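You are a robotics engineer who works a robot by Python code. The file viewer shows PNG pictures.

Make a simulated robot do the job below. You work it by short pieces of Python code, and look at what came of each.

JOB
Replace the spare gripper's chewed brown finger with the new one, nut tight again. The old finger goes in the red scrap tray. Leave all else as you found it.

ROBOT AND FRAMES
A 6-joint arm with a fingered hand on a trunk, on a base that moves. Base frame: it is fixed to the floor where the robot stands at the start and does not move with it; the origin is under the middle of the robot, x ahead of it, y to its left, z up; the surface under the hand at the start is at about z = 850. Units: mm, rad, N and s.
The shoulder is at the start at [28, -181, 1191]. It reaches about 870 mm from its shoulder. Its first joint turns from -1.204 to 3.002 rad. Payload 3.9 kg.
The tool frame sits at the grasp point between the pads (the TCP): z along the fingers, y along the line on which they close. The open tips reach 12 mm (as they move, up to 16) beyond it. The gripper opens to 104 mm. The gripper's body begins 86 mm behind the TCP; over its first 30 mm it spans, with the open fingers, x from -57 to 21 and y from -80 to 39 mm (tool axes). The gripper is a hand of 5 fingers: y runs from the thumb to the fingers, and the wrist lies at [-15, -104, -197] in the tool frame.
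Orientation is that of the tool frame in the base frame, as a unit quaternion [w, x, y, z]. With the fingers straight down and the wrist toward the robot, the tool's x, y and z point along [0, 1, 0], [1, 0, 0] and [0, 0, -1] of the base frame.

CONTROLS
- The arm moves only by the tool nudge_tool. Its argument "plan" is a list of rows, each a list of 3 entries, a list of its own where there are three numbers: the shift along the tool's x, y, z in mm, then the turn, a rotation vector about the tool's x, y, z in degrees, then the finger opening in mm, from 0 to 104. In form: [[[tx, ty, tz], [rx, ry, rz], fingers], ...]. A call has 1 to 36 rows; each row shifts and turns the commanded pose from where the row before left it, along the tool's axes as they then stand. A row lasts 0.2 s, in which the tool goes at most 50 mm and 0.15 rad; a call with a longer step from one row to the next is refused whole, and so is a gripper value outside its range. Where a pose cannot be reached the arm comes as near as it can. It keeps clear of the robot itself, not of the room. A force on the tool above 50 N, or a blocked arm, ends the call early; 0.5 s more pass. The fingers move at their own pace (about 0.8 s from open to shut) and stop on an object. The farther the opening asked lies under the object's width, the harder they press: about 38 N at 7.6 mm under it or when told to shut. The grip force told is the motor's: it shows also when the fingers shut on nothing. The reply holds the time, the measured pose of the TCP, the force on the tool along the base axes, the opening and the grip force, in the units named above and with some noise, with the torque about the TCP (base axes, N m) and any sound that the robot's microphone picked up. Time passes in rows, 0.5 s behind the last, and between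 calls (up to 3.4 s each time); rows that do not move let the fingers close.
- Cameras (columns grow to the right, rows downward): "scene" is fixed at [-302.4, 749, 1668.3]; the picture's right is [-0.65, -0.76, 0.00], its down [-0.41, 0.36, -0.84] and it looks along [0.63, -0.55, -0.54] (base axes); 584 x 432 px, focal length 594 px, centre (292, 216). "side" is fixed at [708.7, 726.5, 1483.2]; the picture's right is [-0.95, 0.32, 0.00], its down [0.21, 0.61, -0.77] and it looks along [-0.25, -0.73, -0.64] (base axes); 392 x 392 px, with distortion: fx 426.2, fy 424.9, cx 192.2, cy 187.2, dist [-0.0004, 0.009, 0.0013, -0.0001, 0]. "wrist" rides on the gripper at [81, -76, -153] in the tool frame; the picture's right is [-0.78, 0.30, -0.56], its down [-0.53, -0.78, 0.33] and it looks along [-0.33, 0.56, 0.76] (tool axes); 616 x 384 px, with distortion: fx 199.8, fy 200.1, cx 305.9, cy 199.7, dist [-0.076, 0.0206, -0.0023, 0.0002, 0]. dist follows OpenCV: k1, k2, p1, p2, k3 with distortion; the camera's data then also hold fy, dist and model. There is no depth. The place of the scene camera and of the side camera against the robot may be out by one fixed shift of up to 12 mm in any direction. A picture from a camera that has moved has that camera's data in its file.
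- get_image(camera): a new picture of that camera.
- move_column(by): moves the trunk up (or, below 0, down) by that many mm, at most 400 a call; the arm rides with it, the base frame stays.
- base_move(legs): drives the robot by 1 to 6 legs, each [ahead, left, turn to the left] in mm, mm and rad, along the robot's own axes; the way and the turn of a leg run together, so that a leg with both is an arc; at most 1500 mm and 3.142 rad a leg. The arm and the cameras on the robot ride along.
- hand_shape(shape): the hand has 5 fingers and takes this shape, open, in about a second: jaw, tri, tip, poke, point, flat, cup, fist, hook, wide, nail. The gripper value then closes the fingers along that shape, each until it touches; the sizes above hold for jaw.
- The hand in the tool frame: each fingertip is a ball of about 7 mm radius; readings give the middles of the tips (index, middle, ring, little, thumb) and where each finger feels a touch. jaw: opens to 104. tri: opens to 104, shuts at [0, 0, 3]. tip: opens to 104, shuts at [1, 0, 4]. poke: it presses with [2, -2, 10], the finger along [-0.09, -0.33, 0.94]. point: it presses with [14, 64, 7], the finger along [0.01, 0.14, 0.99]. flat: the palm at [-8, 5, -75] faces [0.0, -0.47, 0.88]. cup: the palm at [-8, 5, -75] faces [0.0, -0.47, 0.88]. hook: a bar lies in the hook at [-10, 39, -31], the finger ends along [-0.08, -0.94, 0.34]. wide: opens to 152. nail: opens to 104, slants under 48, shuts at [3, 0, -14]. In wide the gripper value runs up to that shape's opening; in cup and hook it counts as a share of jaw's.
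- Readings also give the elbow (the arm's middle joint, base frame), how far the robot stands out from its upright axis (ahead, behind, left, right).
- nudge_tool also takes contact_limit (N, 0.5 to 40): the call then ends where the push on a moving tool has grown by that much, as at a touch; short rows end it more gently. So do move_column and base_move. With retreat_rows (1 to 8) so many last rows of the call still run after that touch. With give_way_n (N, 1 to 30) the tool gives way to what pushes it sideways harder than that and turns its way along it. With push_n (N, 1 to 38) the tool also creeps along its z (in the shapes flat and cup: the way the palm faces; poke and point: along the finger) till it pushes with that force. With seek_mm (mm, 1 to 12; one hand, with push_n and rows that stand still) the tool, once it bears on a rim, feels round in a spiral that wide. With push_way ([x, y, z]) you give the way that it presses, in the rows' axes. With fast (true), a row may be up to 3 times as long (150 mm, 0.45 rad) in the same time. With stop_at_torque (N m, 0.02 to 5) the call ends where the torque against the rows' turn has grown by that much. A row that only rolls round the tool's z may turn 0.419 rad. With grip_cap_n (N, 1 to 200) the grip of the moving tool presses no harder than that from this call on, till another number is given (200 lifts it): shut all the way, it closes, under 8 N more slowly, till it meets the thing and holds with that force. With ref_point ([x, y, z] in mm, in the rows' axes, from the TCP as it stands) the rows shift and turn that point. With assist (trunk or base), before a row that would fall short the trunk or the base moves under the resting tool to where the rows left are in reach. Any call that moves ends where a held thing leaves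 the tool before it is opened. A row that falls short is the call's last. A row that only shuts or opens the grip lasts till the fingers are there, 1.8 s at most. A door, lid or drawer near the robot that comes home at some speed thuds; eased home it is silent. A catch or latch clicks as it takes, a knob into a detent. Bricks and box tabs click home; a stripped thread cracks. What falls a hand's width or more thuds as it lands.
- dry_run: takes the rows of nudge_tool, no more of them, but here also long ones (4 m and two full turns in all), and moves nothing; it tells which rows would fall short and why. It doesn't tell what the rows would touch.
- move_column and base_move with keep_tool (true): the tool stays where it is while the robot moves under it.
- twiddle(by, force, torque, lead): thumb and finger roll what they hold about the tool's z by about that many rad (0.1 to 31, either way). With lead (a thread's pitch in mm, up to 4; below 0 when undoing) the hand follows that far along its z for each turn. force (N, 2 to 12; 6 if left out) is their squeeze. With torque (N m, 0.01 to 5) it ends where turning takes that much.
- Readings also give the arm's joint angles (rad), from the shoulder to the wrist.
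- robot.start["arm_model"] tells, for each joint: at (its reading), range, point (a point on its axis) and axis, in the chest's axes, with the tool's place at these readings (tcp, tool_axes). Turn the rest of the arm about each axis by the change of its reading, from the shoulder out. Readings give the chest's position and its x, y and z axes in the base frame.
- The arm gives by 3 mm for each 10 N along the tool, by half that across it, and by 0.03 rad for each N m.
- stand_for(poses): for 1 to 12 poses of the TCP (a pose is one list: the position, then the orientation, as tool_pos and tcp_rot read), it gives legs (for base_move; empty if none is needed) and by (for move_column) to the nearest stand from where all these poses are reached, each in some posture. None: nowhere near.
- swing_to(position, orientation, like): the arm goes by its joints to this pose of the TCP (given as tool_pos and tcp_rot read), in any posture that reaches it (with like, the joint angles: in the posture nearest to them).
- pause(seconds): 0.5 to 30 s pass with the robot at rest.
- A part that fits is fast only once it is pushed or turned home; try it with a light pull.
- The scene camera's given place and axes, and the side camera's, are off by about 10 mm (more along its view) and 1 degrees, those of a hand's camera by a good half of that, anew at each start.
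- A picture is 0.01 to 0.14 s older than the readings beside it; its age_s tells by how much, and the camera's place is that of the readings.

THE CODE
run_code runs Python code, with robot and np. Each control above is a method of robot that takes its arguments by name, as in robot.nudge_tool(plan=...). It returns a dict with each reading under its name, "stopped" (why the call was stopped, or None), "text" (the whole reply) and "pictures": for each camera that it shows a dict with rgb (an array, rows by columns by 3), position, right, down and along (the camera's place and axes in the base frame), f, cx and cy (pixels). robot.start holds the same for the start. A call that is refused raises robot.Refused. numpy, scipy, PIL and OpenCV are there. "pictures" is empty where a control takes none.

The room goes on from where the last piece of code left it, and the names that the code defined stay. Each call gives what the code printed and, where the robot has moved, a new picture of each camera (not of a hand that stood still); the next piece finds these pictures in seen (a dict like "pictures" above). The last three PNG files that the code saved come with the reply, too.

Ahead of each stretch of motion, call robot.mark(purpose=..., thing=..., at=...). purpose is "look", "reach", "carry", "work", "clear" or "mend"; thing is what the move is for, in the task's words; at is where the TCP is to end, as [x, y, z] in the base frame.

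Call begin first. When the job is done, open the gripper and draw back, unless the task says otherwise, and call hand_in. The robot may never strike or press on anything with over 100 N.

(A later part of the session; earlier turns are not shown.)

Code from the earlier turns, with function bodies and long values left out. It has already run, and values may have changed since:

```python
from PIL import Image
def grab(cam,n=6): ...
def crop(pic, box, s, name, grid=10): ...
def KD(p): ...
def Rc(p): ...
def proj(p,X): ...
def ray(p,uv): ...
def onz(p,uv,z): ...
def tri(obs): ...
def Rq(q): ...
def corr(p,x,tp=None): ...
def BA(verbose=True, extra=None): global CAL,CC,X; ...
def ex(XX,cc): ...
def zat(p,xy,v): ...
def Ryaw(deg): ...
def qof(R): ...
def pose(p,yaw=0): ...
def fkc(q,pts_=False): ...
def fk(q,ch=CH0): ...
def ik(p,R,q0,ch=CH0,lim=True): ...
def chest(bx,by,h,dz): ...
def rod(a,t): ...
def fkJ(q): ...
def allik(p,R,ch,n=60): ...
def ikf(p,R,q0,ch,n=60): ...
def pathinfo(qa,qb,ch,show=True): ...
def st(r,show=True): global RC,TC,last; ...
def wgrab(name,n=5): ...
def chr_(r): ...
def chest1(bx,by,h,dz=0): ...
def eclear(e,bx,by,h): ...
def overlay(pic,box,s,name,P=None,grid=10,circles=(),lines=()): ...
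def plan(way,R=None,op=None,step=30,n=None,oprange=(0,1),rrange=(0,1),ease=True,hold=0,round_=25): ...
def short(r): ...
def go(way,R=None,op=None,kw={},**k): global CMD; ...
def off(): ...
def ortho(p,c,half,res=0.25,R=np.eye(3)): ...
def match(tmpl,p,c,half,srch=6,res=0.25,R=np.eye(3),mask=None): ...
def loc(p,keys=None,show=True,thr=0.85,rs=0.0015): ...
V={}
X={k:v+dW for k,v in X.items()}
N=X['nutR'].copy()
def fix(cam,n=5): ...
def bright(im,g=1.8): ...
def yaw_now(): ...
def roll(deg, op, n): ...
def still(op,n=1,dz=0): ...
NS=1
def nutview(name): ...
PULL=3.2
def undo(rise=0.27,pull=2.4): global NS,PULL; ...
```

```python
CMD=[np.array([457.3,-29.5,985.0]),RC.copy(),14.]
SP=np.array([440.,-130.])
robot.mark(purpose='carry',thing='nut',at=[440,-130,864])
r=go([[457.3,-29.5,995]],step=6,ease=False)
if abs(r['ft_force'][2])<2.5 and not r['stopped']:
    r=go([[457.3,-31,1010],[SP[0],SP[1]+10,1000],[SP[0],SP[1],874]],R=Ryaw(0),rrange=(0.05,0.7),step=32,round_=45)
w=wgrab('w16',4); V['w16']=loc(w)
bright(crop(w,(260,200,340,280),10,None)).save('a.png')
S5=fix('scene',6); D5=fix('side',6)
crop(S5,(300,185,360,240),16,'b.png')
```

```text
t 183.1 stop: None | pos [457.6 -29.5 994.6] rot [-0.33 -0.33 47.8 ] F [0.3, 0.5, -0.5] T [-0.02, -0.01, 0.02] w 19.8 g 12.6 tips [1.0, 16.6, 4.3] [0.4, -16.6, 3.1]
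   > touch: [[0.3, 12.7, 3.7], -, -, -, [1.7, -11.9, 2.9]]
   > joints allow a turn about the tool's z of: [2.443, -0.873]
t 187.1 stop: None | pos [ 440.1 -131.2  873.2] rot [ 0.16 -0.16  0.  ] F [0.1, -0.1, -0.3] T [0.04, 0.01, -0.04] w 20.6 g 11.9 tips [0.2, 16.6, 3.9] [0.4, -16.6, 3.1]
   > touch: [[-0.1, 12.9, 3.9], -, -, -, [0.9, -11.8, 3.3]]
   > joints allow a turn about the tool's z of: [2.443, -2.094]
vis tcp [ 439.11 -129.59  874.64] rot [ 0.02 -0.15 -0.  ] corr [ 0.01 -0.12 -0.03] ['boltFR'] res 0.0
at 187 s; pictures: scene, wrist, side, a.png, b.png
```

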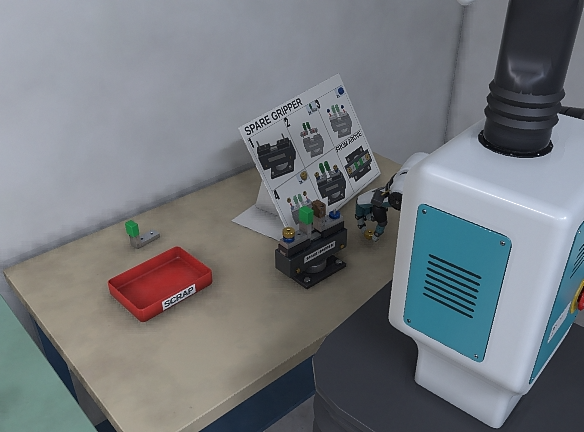

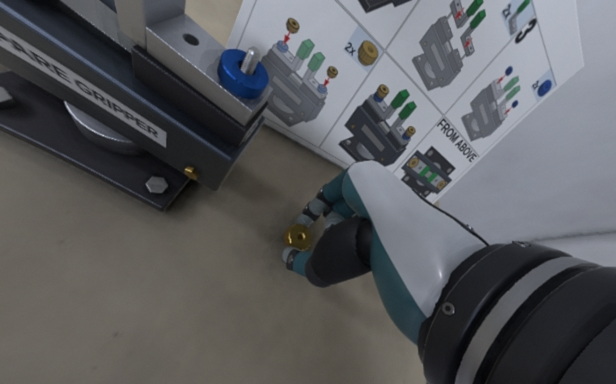

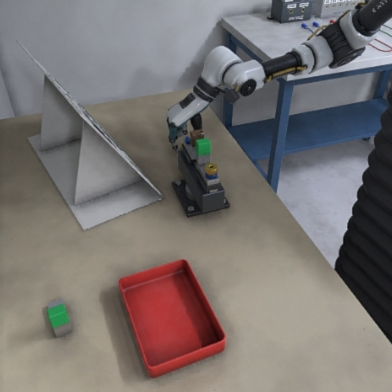

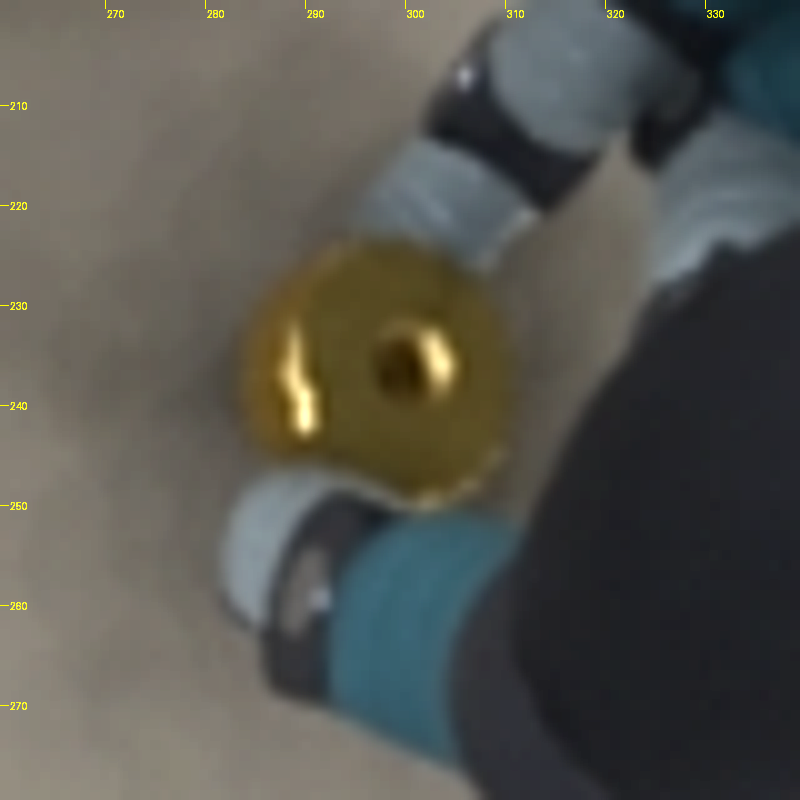

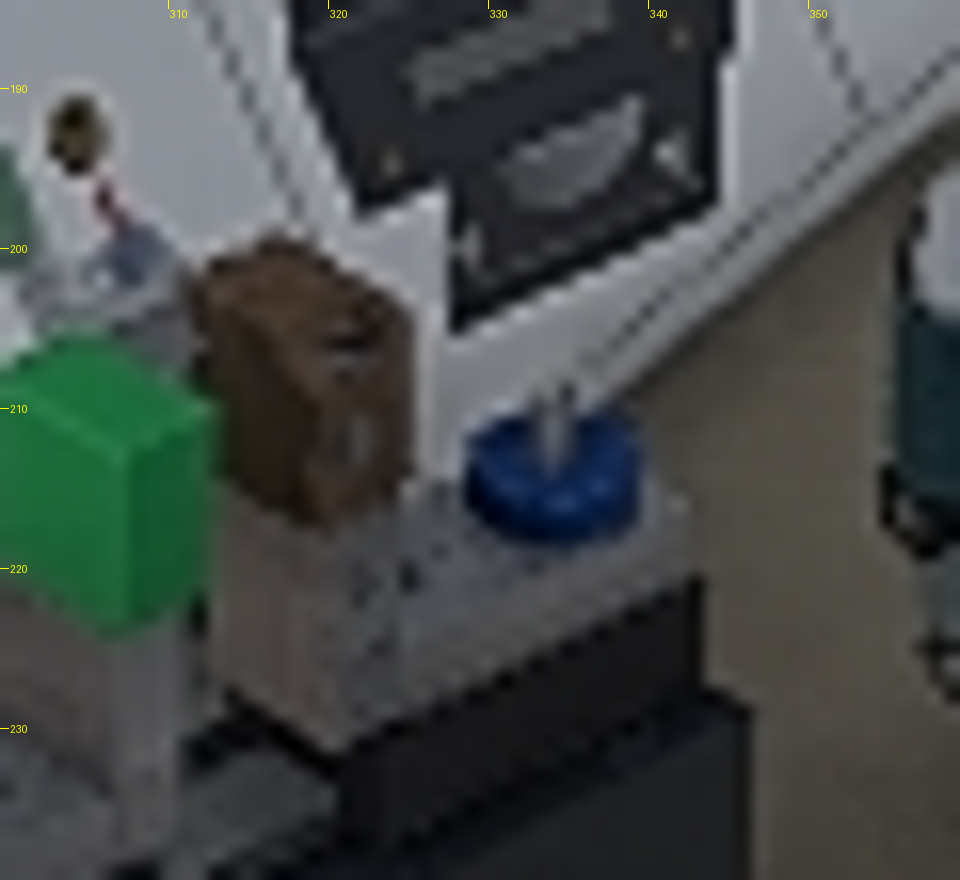

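```python
overlay(V['w16'],(150,10,290,130),9,'a.png',[N,[N[0],N[1],973.7],X['pinR']],circles=[([N[0],N[1],963.5],11.3),([N[0],N[1],955.5],11.3),([N[0],N[1],973.7],3)])
r=go([[SP[0],SP[1],858]],step=2.0,ease=False,kw=dict(contact_limit=2.0))
w=wgrab('w17',4)
bright(crop(w,(260,200,340,280),10,None)).save('b.png')
```

```text
t 189.3 stop: stopped in row 8: the force on the tool changed by as much as was asked; the commanded pose now lies on the row's line, as far along as the tool got | pos [ 441.  -131.6  862.4] rot [0. 0. 0.] F [0.3, -0.2, -0.2] T [-0.01, -0.01, 0.02] w 21.0 g 12.1 tips [0.2, 16.6, 3.9] [-0.5, -18.7, 2.9]
   > touch: [[0.3, 12.4, 2.7], -, -, -, [0.9, -13.7, 3.0]]
   > joints allow a turn about the tool's z of: [2.967, -1.92]
   > stopped in row 8: the force on the tool changed by as much as was asked; the commanded pose now lies on the row's line, as far along as the tool got
at 189 s; pictures: scene, wrist, side, a.png, b.png
```

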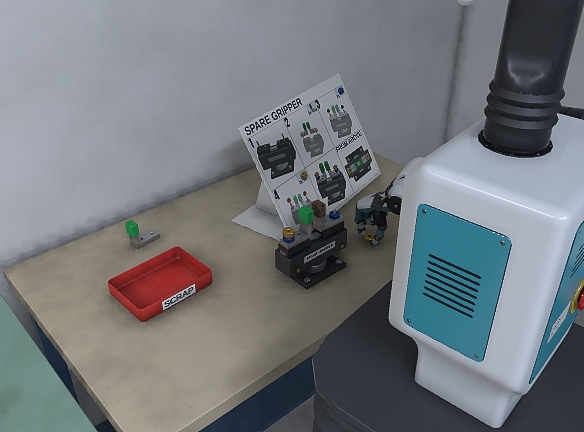

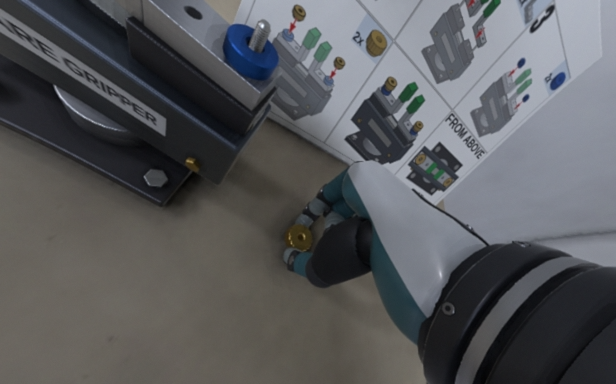

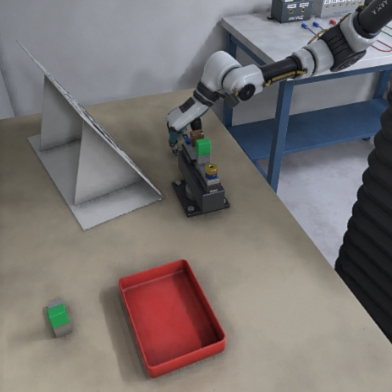

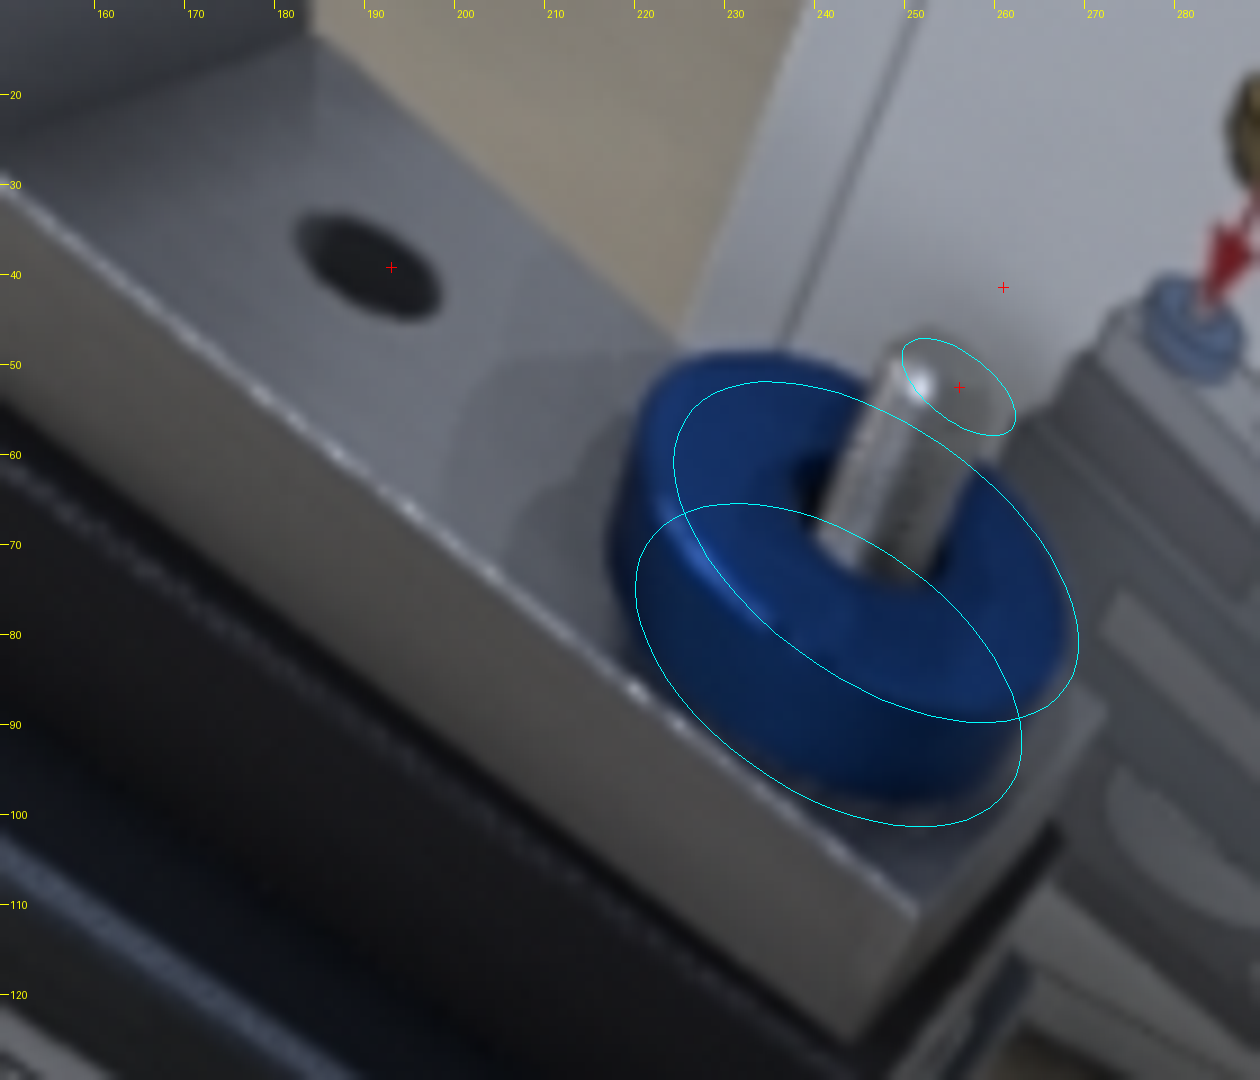

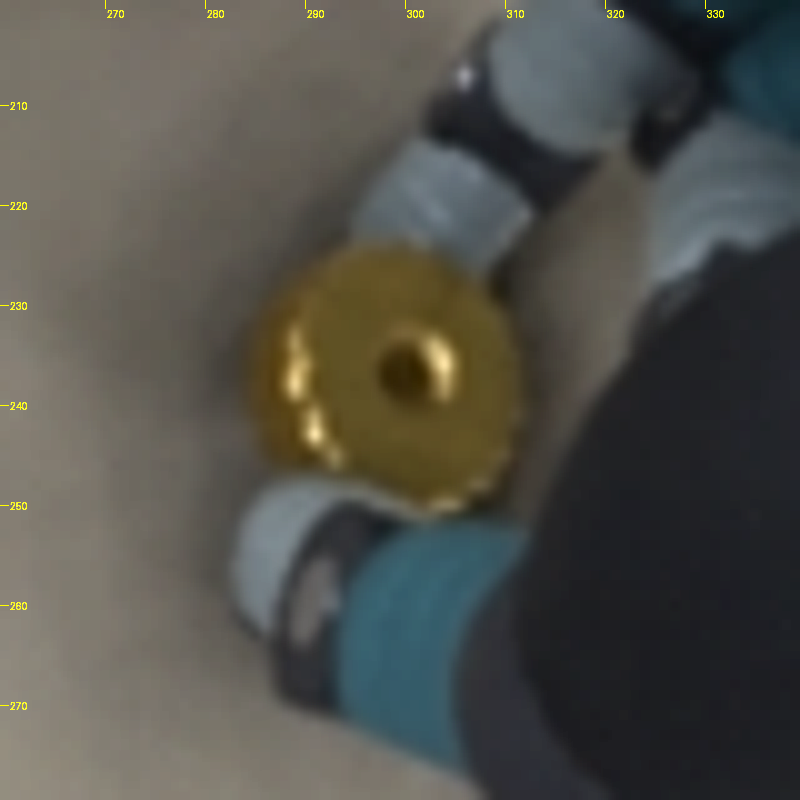

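```python
CMD=[np.array([SP[0],SP[1],862.7]),Ryaw(0),14.]
ZN=862.7
robot.mark(purpose='clear',thing='nut',at=[440,-130,900])
r=go([CMD[0]],op=36,oprange=None,n=1)
w=wgrab('w18',4); V['w18']=loc(w)
robot.mark(purpose='reach',thing='blue washer',at=[457.8,-29.8,964])
r=go([[SP[0],SP[1],900],[SP[0]+5,SP[1]+15,1003],[N[0],N[1],1003],[N[0],N[1],985]],step=34,round_=40)
V['w19']=loc(wgrab('w19',4))
im=Image.new('RGB',(1500,800)); im.paste(bright(crop(V['w18'],(260,200,330,280),10,None)),(0,0)); im.paste(bright(overlay(V['w19'],(255,200,335,280),10,None,[[N[0],N[1],973.7]],circles=[([N[0],N[1],963.5],11.3),([N[0],N[1],955.5],11.3),([N[0],N[1],973.7],3)])),(700,0)); im.save('a.png')
```

```text
t 190.6 stop: None | pos [ 440.9 -131.4  862.7] rot [ 0.   -0.16  0.  ] F [-0.3, 0.3, -0.4] T [0.02, 0.02, 0.0] w 37.4 g 0.2 tips [0.0, 24.9, 4.2] [0.1, -25.5, 2.4]
   > mean force: [-0.04, 0.28, -0.26]
   > joints allow a turn about the tool's z of: [2.967, -1.92]
vis tcp [ 438.99 -129.73  863.02] rot [-0.04 -0.17 -0.05] corr [-0.39  0.65  0.04] ['boltFR'] res 0.0
t 193.4 stop: None | pos [457.9 -29.2 982.5] rot [ 0.16 -0.16  0.  ] F [-0.8, 0.1, -0.9] T [0.02, 0.04, 0.01] w 37.4 g 0.0 tips [0.0, 24.9, 4.2] [0.1, -25.5, 2.4]
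   > joints allow a turn about the tool's z of: [1.571, -1.745]
vis tcp [457.48 -29.43 982.49] rot [-0.03 -0.05  0.01] corr [ 0.42  0.25 -0.22] ['nutL', 'boltFL', 'boltFR', 'pinL', 'greenTop'] res 0.11
at 193 s; pictures: scene, wrist, side, a.png
```

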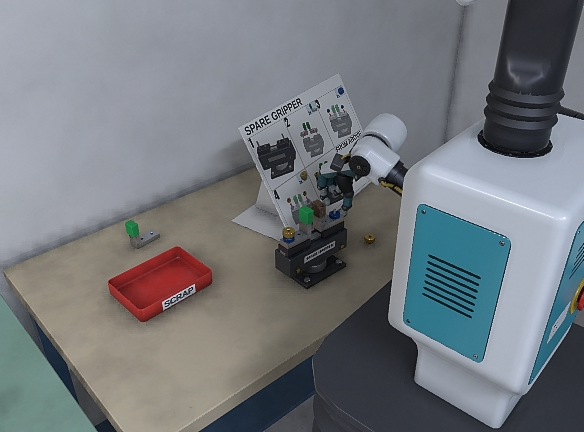

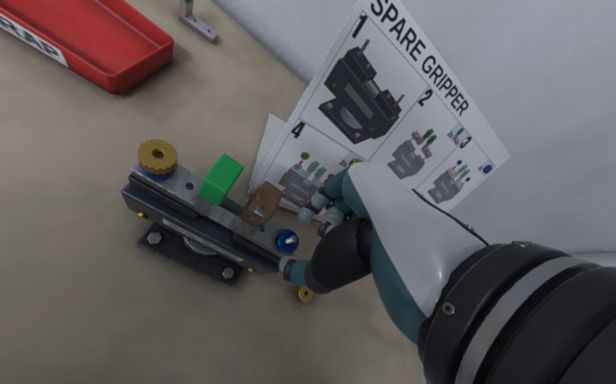

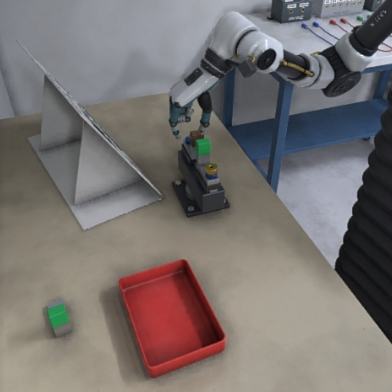

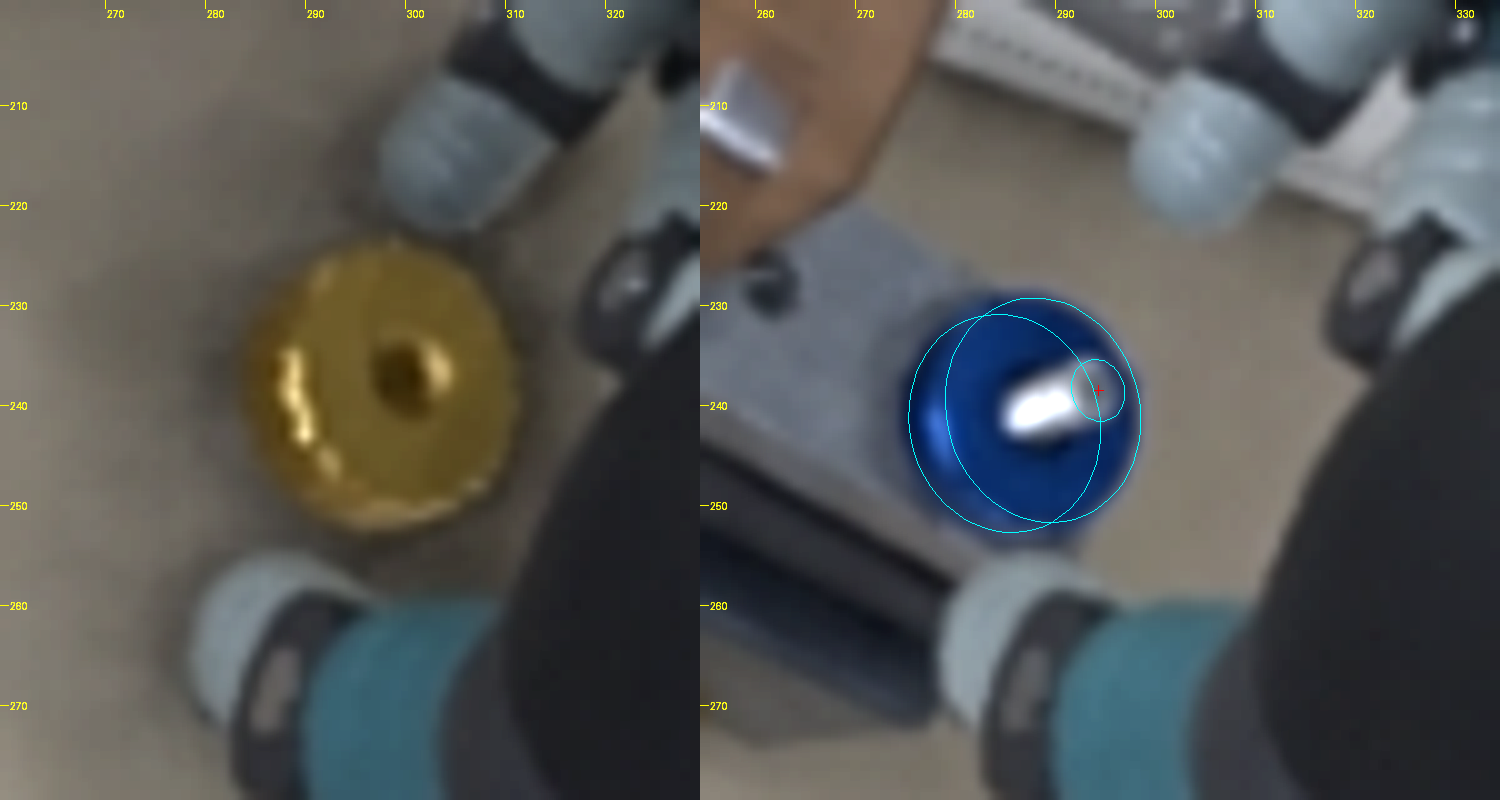

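```python
def sync(name):
    CMD[0]=V[name]['tcp'].copy()
sync('w19')
r=go([[N[0]-0.3,N[1]-0.2,964.0]],step=7,op=33,kw=dict(contact_limit=4))
if not r['stopped']:
    r=go([CMD[0]],op=14,oprange=None,n=1,hold=2,kw=dict(grip_cap_n=9))
V['w20']=loc(wgrab('w20',4))
bright(overlay(V['w20'],(260,200,340,280),10,None,[[N[0],N[1],973.7]],circles=[([N[0],N[1],963.5],12),([N[0],N[1],955.5],12),([N[0],N[1],973.7],3)])).save('a.png')
crop(fix('scene',4),(305,185,365,235),16,'b.png')
```

```text
t 194.7 stop: None | pos [458.8 -32.  965.4] rot [ 0.   -0.16  0.  ] F [0.0, -0.7, 0.2] T [0.02, -0.01, 0.0] w 31.1 g 0.1 tips [0.5, 24.0, 4.7] [0.2, -23.8, 3.1]
   > joints allow a turn about the tool's z of: [1.745, -1.745]
t 196.3 stop: None | pos [459.  -31.9 965.8] rot [ 0.   -0.16  0.  ] F [0.4, -0.7, 0.9] T [0.0, -0.05, -0.05] w 20.1 g 3.8 tips [0.1, 15.8, 3.1] [-0.1, -18.1, 3.4]
   > mean force: [0.31, -0.46, 0.36]
   > touch: [[2.0, 12.2, 3.7], -, -, -, [2.1, -11.5, 3.2]]
   > joints allow a turn about the tool's z of: [1.745, -1.745]
vis tcp [457.41 -30.77 965.61] rot [-0.05 -0.08 -0.01] corr [-0.39  0.27 -0.46] ['nutL', 'boltFL', 'boltFR', 'pinL', 'greenTop'] res 0.18
at 196 s; pictures: scene, wrist, side, a.png, b.png
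```

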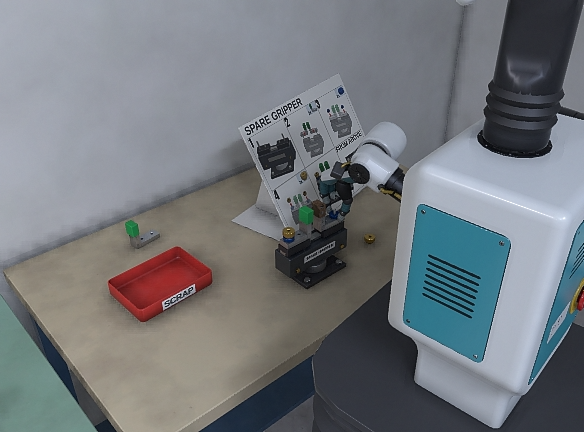

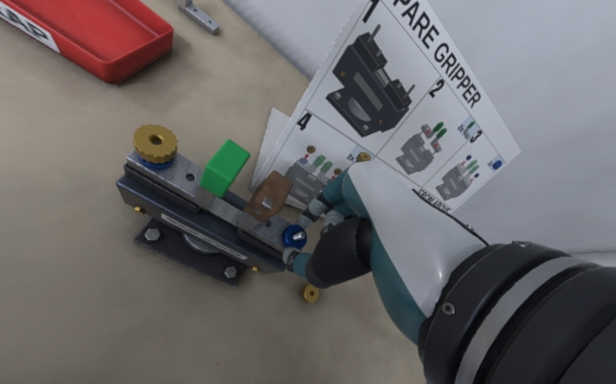

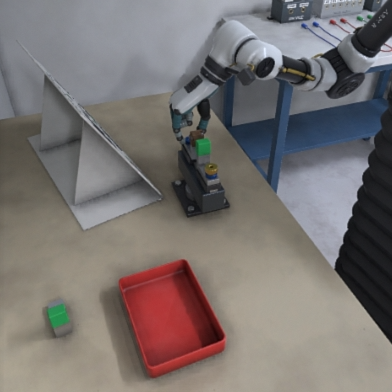

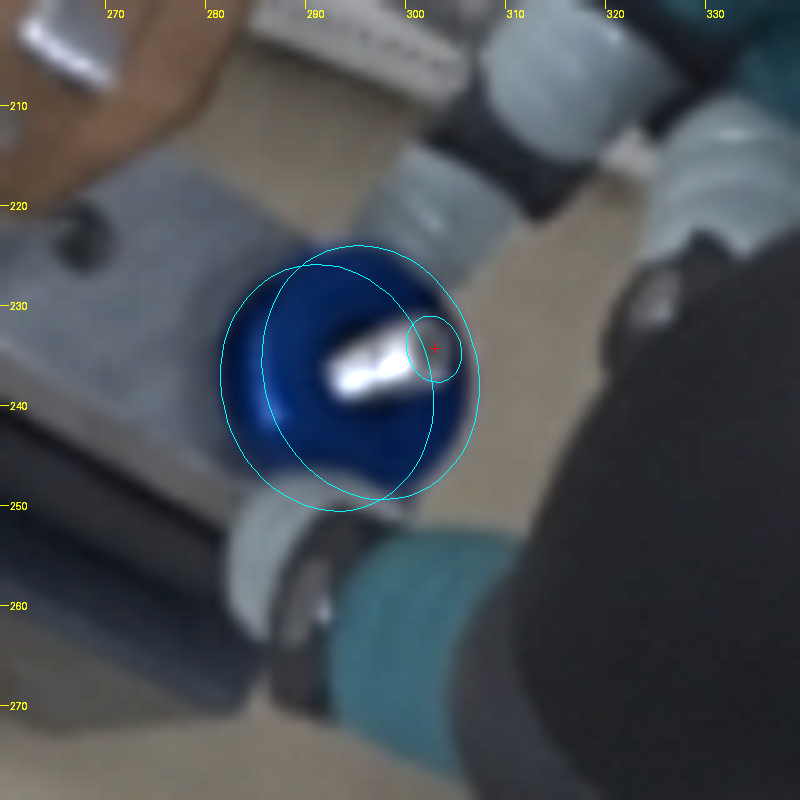

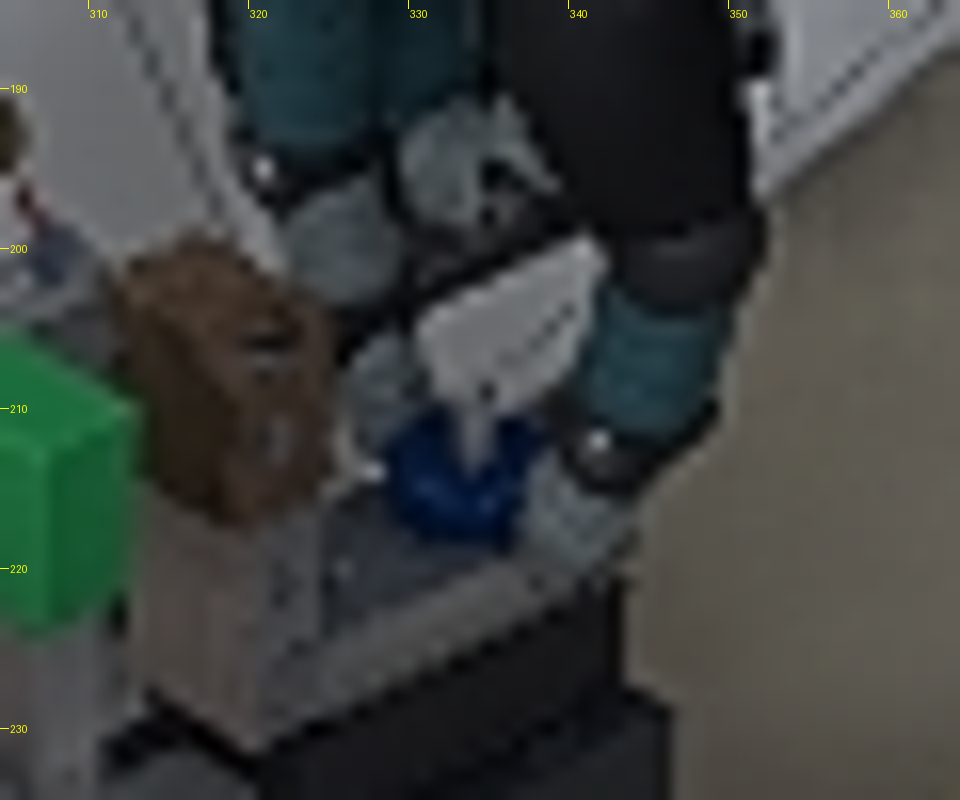

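```python
GW=V['w20']['tcp'].copy()
robot.mark(purpose='carry',thing='blue washer',at=[440,-130,876])
r=go([CMD[0]+[0,0,19]],step=7)
V['w21']=loc(wgrab('w21',4))
im=Image.new('RGB',(1400,800)); im.paste(bright(crop(V['w20'],(260,200,330,280),10,None)),(0,0)); im.paste(bright(crop(V['w21'],(260,200,330,280),10,None)),(700,0)); im.save('a.png')
crop(fix('scene',4),(305,185,365,235),16,'b.png')
print('nut on bench',onz(V['w21'],(305,295),865))
```

```text
t 197.7 stop: None | pos [458.6 -31.5 985.2] rot [ 0.   -0.16  0.  ] F [0.0, 0.0, 0.4] T [-0.02, -0.02, 0.0] w 21.3 g 4.3 tips [1.1, 16.7, 3.8] [-0.1, -18.1, 3.4]
   > touch: [[3.2, 10.8, 3.7], -, -, -, [2.2, -12.8, 3.5]]
   > joints allow a turn about the tool's z of: [1.571, -1.745]
vis tcp [457.5  -30.39 984.54] rot [-0.02 -0.08 -0.03] corr [-0.86 -0.29 -0.4 ] ['nutL', 'boltFL', 'boltFR', 'pinL', 'greenTop'] res 0.11
nut on bench [ 436.25 -132.33  865.  ]
at 198 s; pictures: scene, wrist, side, a.png, b.png
```

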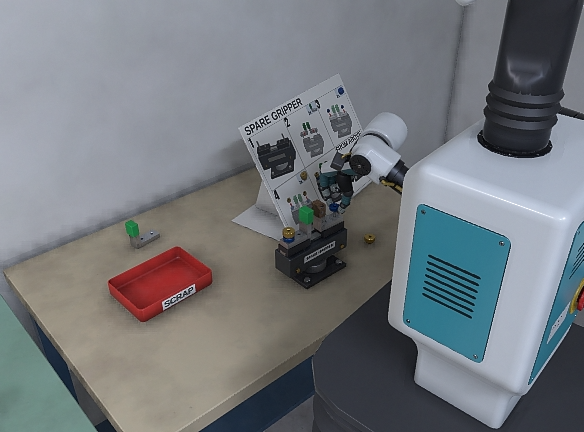

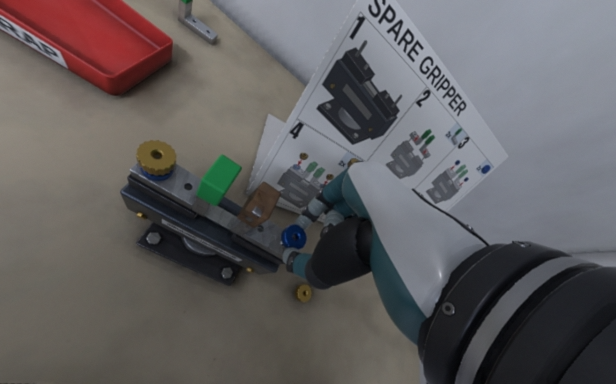

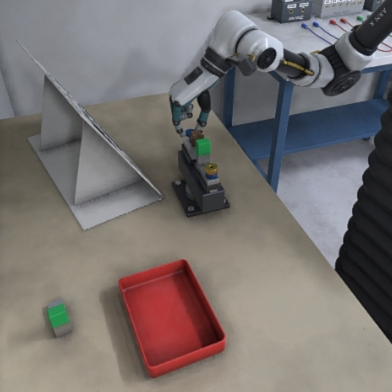

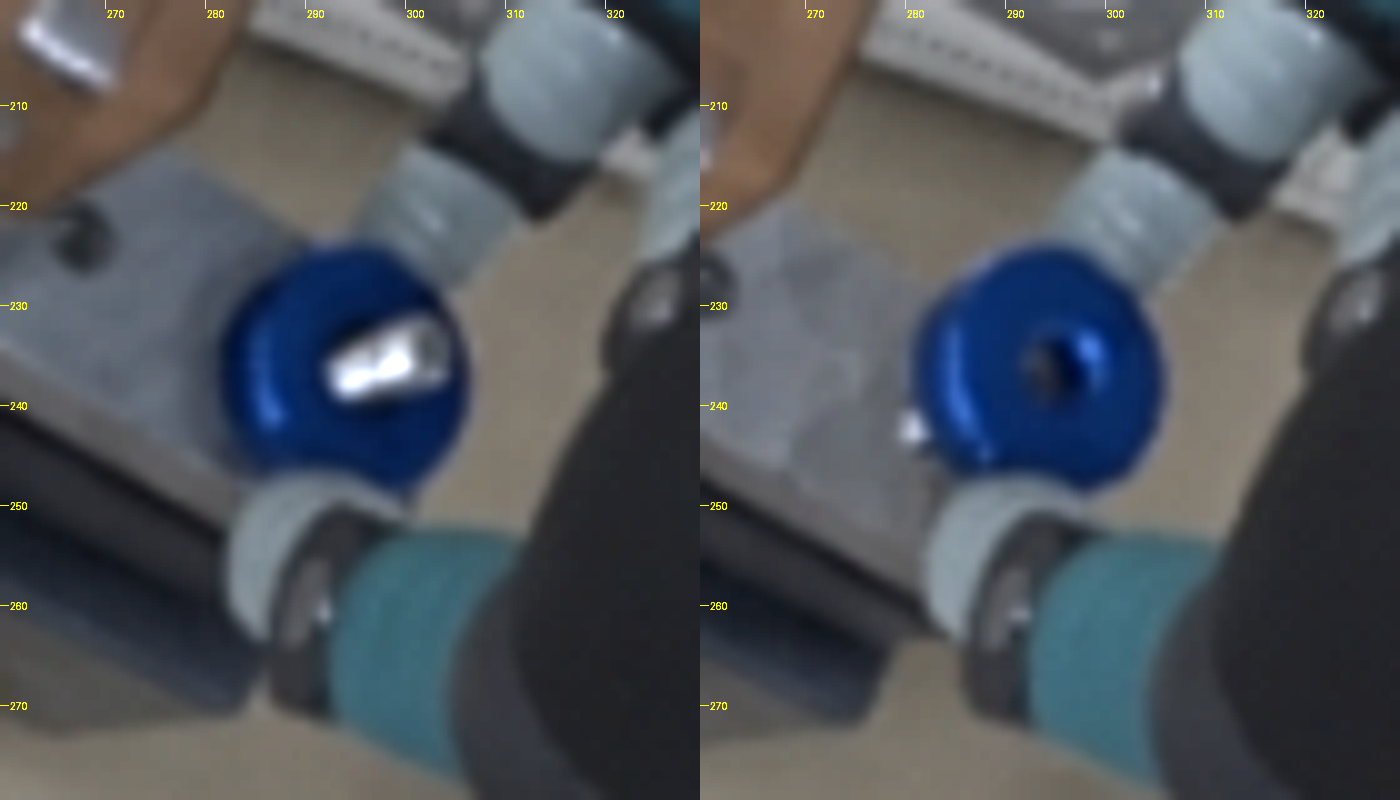

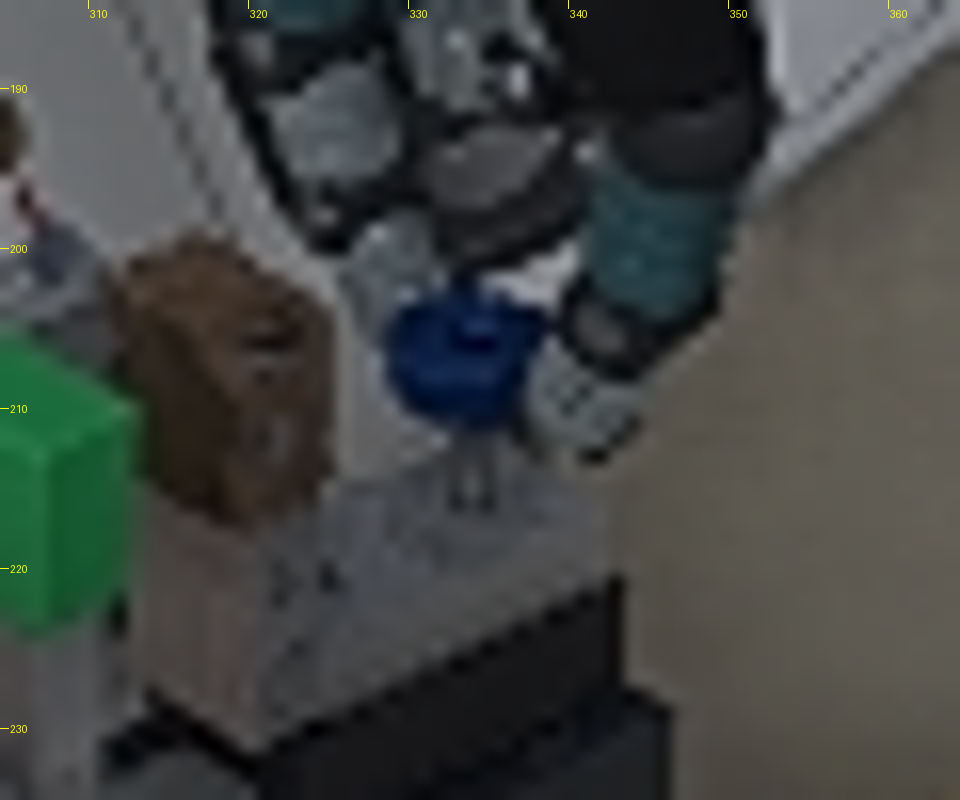

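```python
def intool(p,uv,zt):
    o,d=ray(p,uv); o=p['R'].T@(o-p['tcp']); d=p['R'].T@d; return o+d*(zt-o[2])/d[2]
def blob(p,box,kind):
    im=p['rgb'][box[1]:box[3],box[0]:box[2]].astype(float)
    m={'blue':im[...,2]-im[...,0]}[kind]; return m
im=Image.new('RGB',(1500,500))
Pn=np.array([440,-130,865.])
for i,k in enumerate(['w19','w20','w21']):
    u=proj(V[k],Pn)[0].astype(int); im.paste(bright(overlay(V[k],(u[0]-15,u[1]-15,u[0]+15,u[1]+15),16,None,[Pn],5,circles=[(Pn,12.2)]),1.5),(500*i,0))
im.save('a.png')
print('washer in tool',intool(V['w21'],(295.7,235.5),2.1))
print('nut in tool at release',intool(V['w18'],(300.5,237),-2.0), 'in the first grip',intool(V['w5'],(301.5,235.2),V['w5']['tcp'][2]-N[2]))
```

```text
washer in tool [2.58 0.67 2.1 ]
nut in tool at release [-0.62 -0.07 -2.  ] in the first grip [-0.14  1.2  -3.67]
at 198 s; pictures: a.png
```

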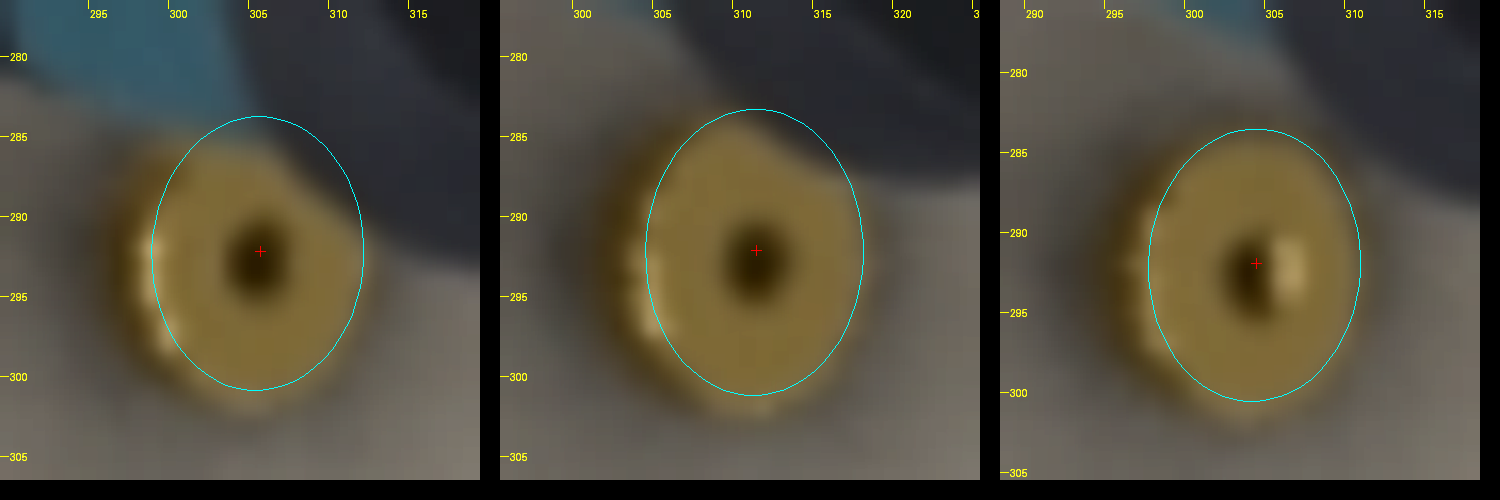

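```python
sync('w21'); PN=np.array([439.2,-130.4,865.])
r=go([[457.5,-30.4,1002],[440,-125,1000],[438.5,-133,884]],step=28,round_=40)
w=wgrab('w22',4); V['w22']=loc(w)
bright(overlay(V['w22'],(260,200,340,280),10,None,[PN],circles=[(PN,12.2)])).save('a.png')
print(intool(V['w22'],(295.7,235.5),2.1))
crop(fix('scene',4),(345,210,400,255),16,'b.png')
```

```text
t 200.4 stop: None | pos [ 438.7 -133.6  885.8] rot [ 0.   -0.16  0.  ] F [-0.5, 0.1, 0.0] T [-0.02, 0.0, -0.03] w 20.8 g 4.4 tips [1.1, 16.7, 3.8] [-0.1, -18.1, 3.4]
   > touch: [[3.8, 11.2, 3.7], -, -, -, [3.1, -13.6, 3.4]]
   > joints allow a turn about the tool's z of: [2.269, -2.269]
vis tcp [ 438.36 -132.46  886.34] rot [-0.06 -0.03  0.02] corr [-0.02  0.09  0.02] ['boltFR'] res 0.0
[2.58 0.67 2.1 ]
at 200 s; pictures: scene, wrist, side, a.png, b.png
```

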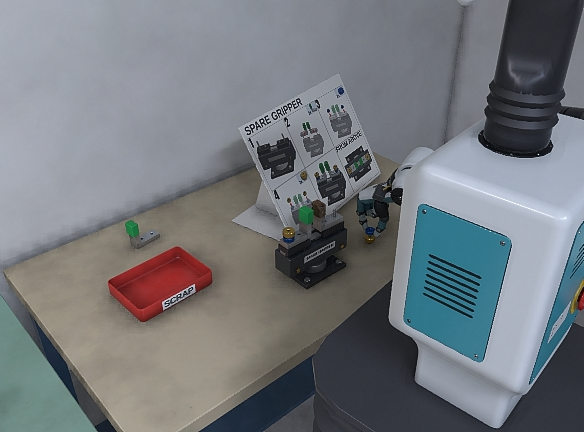

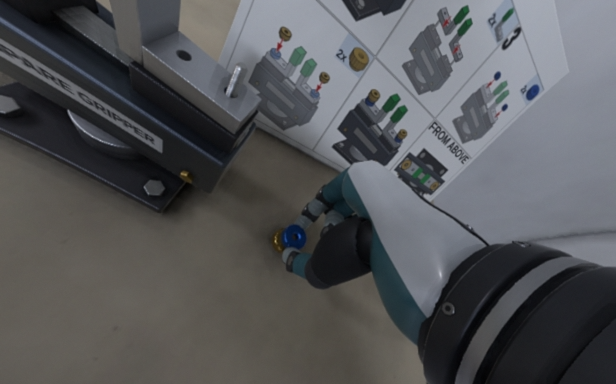

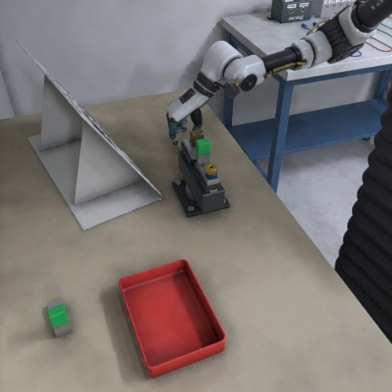

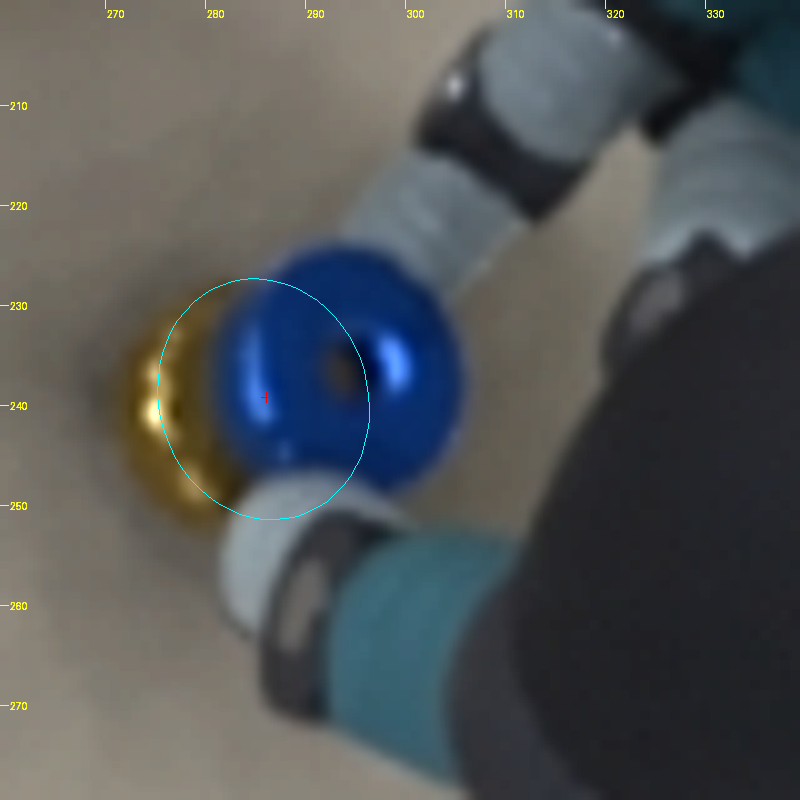

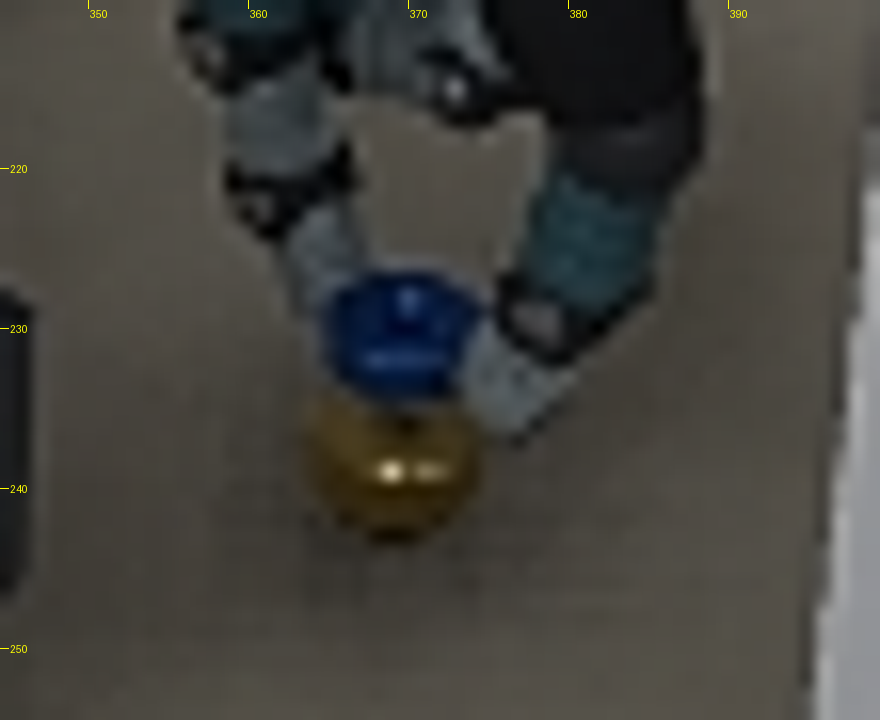

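```python
CMD[0]=np.array([438.5,-133,886.0])
r=go([[438.5,-133.2,874.5]],step=1.7,ease=False,kw=dict(contact_limit=1.5))
w=wgrab('w23',4); V['w23']=loc(w)
a=bright(overlay(V['w23'],(265,205,325,265),11,None,[PN],circles=[(PN,12.2)]))
b=crop(fix('scene',4),(350,215,390,255),16,None)
im=Image.new('RGB',(1320,660)); im.paste(a,(0,0)); im.paste(b,(660,0)); im.save('a.png')
```

```text
t 202.3 stop: None | pos [ 438.7 -134.4  873.4] rot [ 0.16 -0.16  0.  ] F [-0.6, -0.5, 0.3] T [-0.04, 0.01, 0.06] w 20.8 g 3.7 tips [1.1, 16.7, 3.8] [-0.1, -18.1, 3.4]
   > touch: [[2.1, 11.0, 3.9], -, -, -, [3.2, -12.6, 3.2]]
   > joints allow a turn about the tool's z of: [2.443, -2.094]
vis tcp [ 438.77 -132.6   873.7 ] rot [-0.07 -0.11  0.  ] corr [-0.12  0.79  0.17] ['boltFR'] res 0.0
at 202 s; pictures: scene, wrist, side, a.png
```

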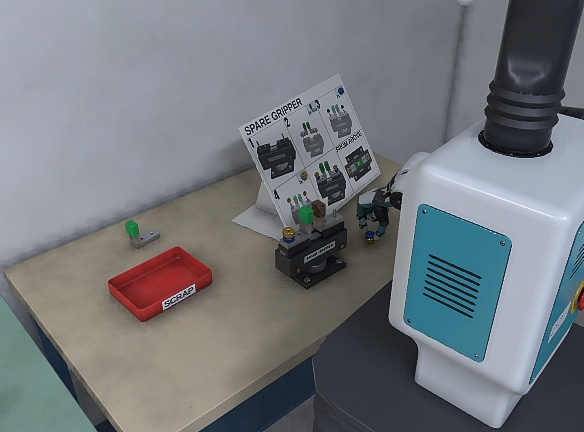

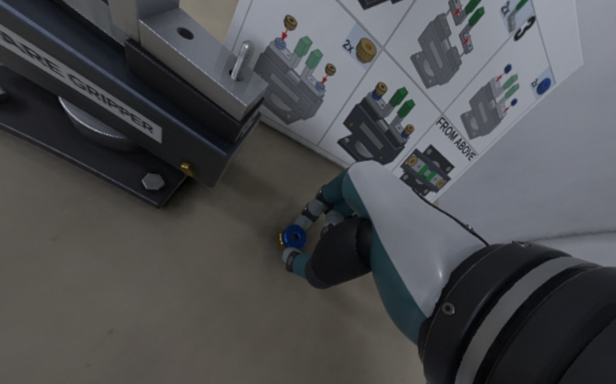

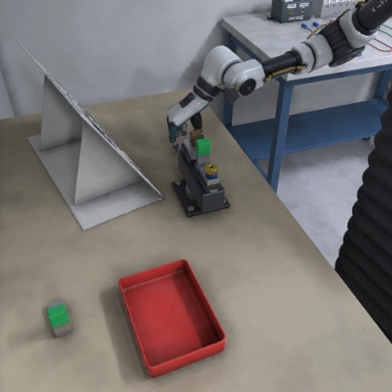

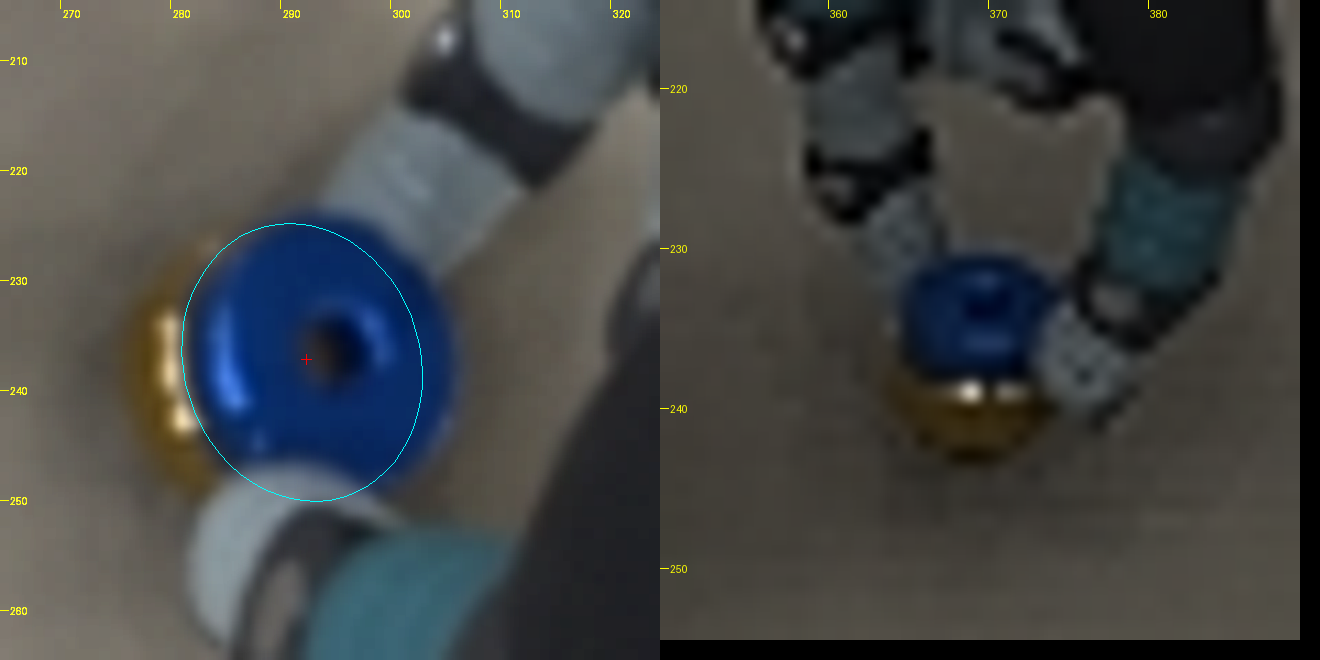

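```python
r=go([CMD[0]+[0,0.3,-2.4]],n=3,ease=False,hold=2,kw=dict(contact_limit=1.2))
w=wgrab('w24',4); V['w24']=loc(w)
a=bright(overlay(V['w24'],(265,205,325,265),11,None,[PN],circles=[(PN,12.2)]))
b=crop(fix('scene',4),(350,215,390,255),16,None)
im=Image.new('RGB',(1320,660)); im.paste(a,(0,0)); im.paste(b,(660,0)); im.save('a.png')
```

```text
t 203.7 stop: stopped in row 4: the force on the tool changed by as much as was asked; the commanded pose now lies on the row's line, as far along as the tool got | pos [ 439.6 -133.1  872.3] rot [ 0.16 -0.16  0.  ] F [-0.3, -0.4, -0.1] T [0.0, 0.02, 0.0] w 18.3 g 4.3 tips [-0.4, 15.9, 4.3] [1.1, -18.1, 2.3]
   > touch: [[2.2, 10.7, 5.5], -, -, -, [3.2, -10.9, 2.9]]
   > joints allow a turn about the tool's z of: [2.618, -2.094]
   > stopped in row 4: the force on the tool changed by as much as was asked; the commanded pose now lies on the row's line, as far along as the tool got
vis tcp [ 438.68 -131.56  873.95] rot [-0.13 -0.14 -0.05] corr [0.47 1.87 0.59] ['boltFR'] res 0.0
at 204 s; pictures: scene, wrist, side, a.png
```

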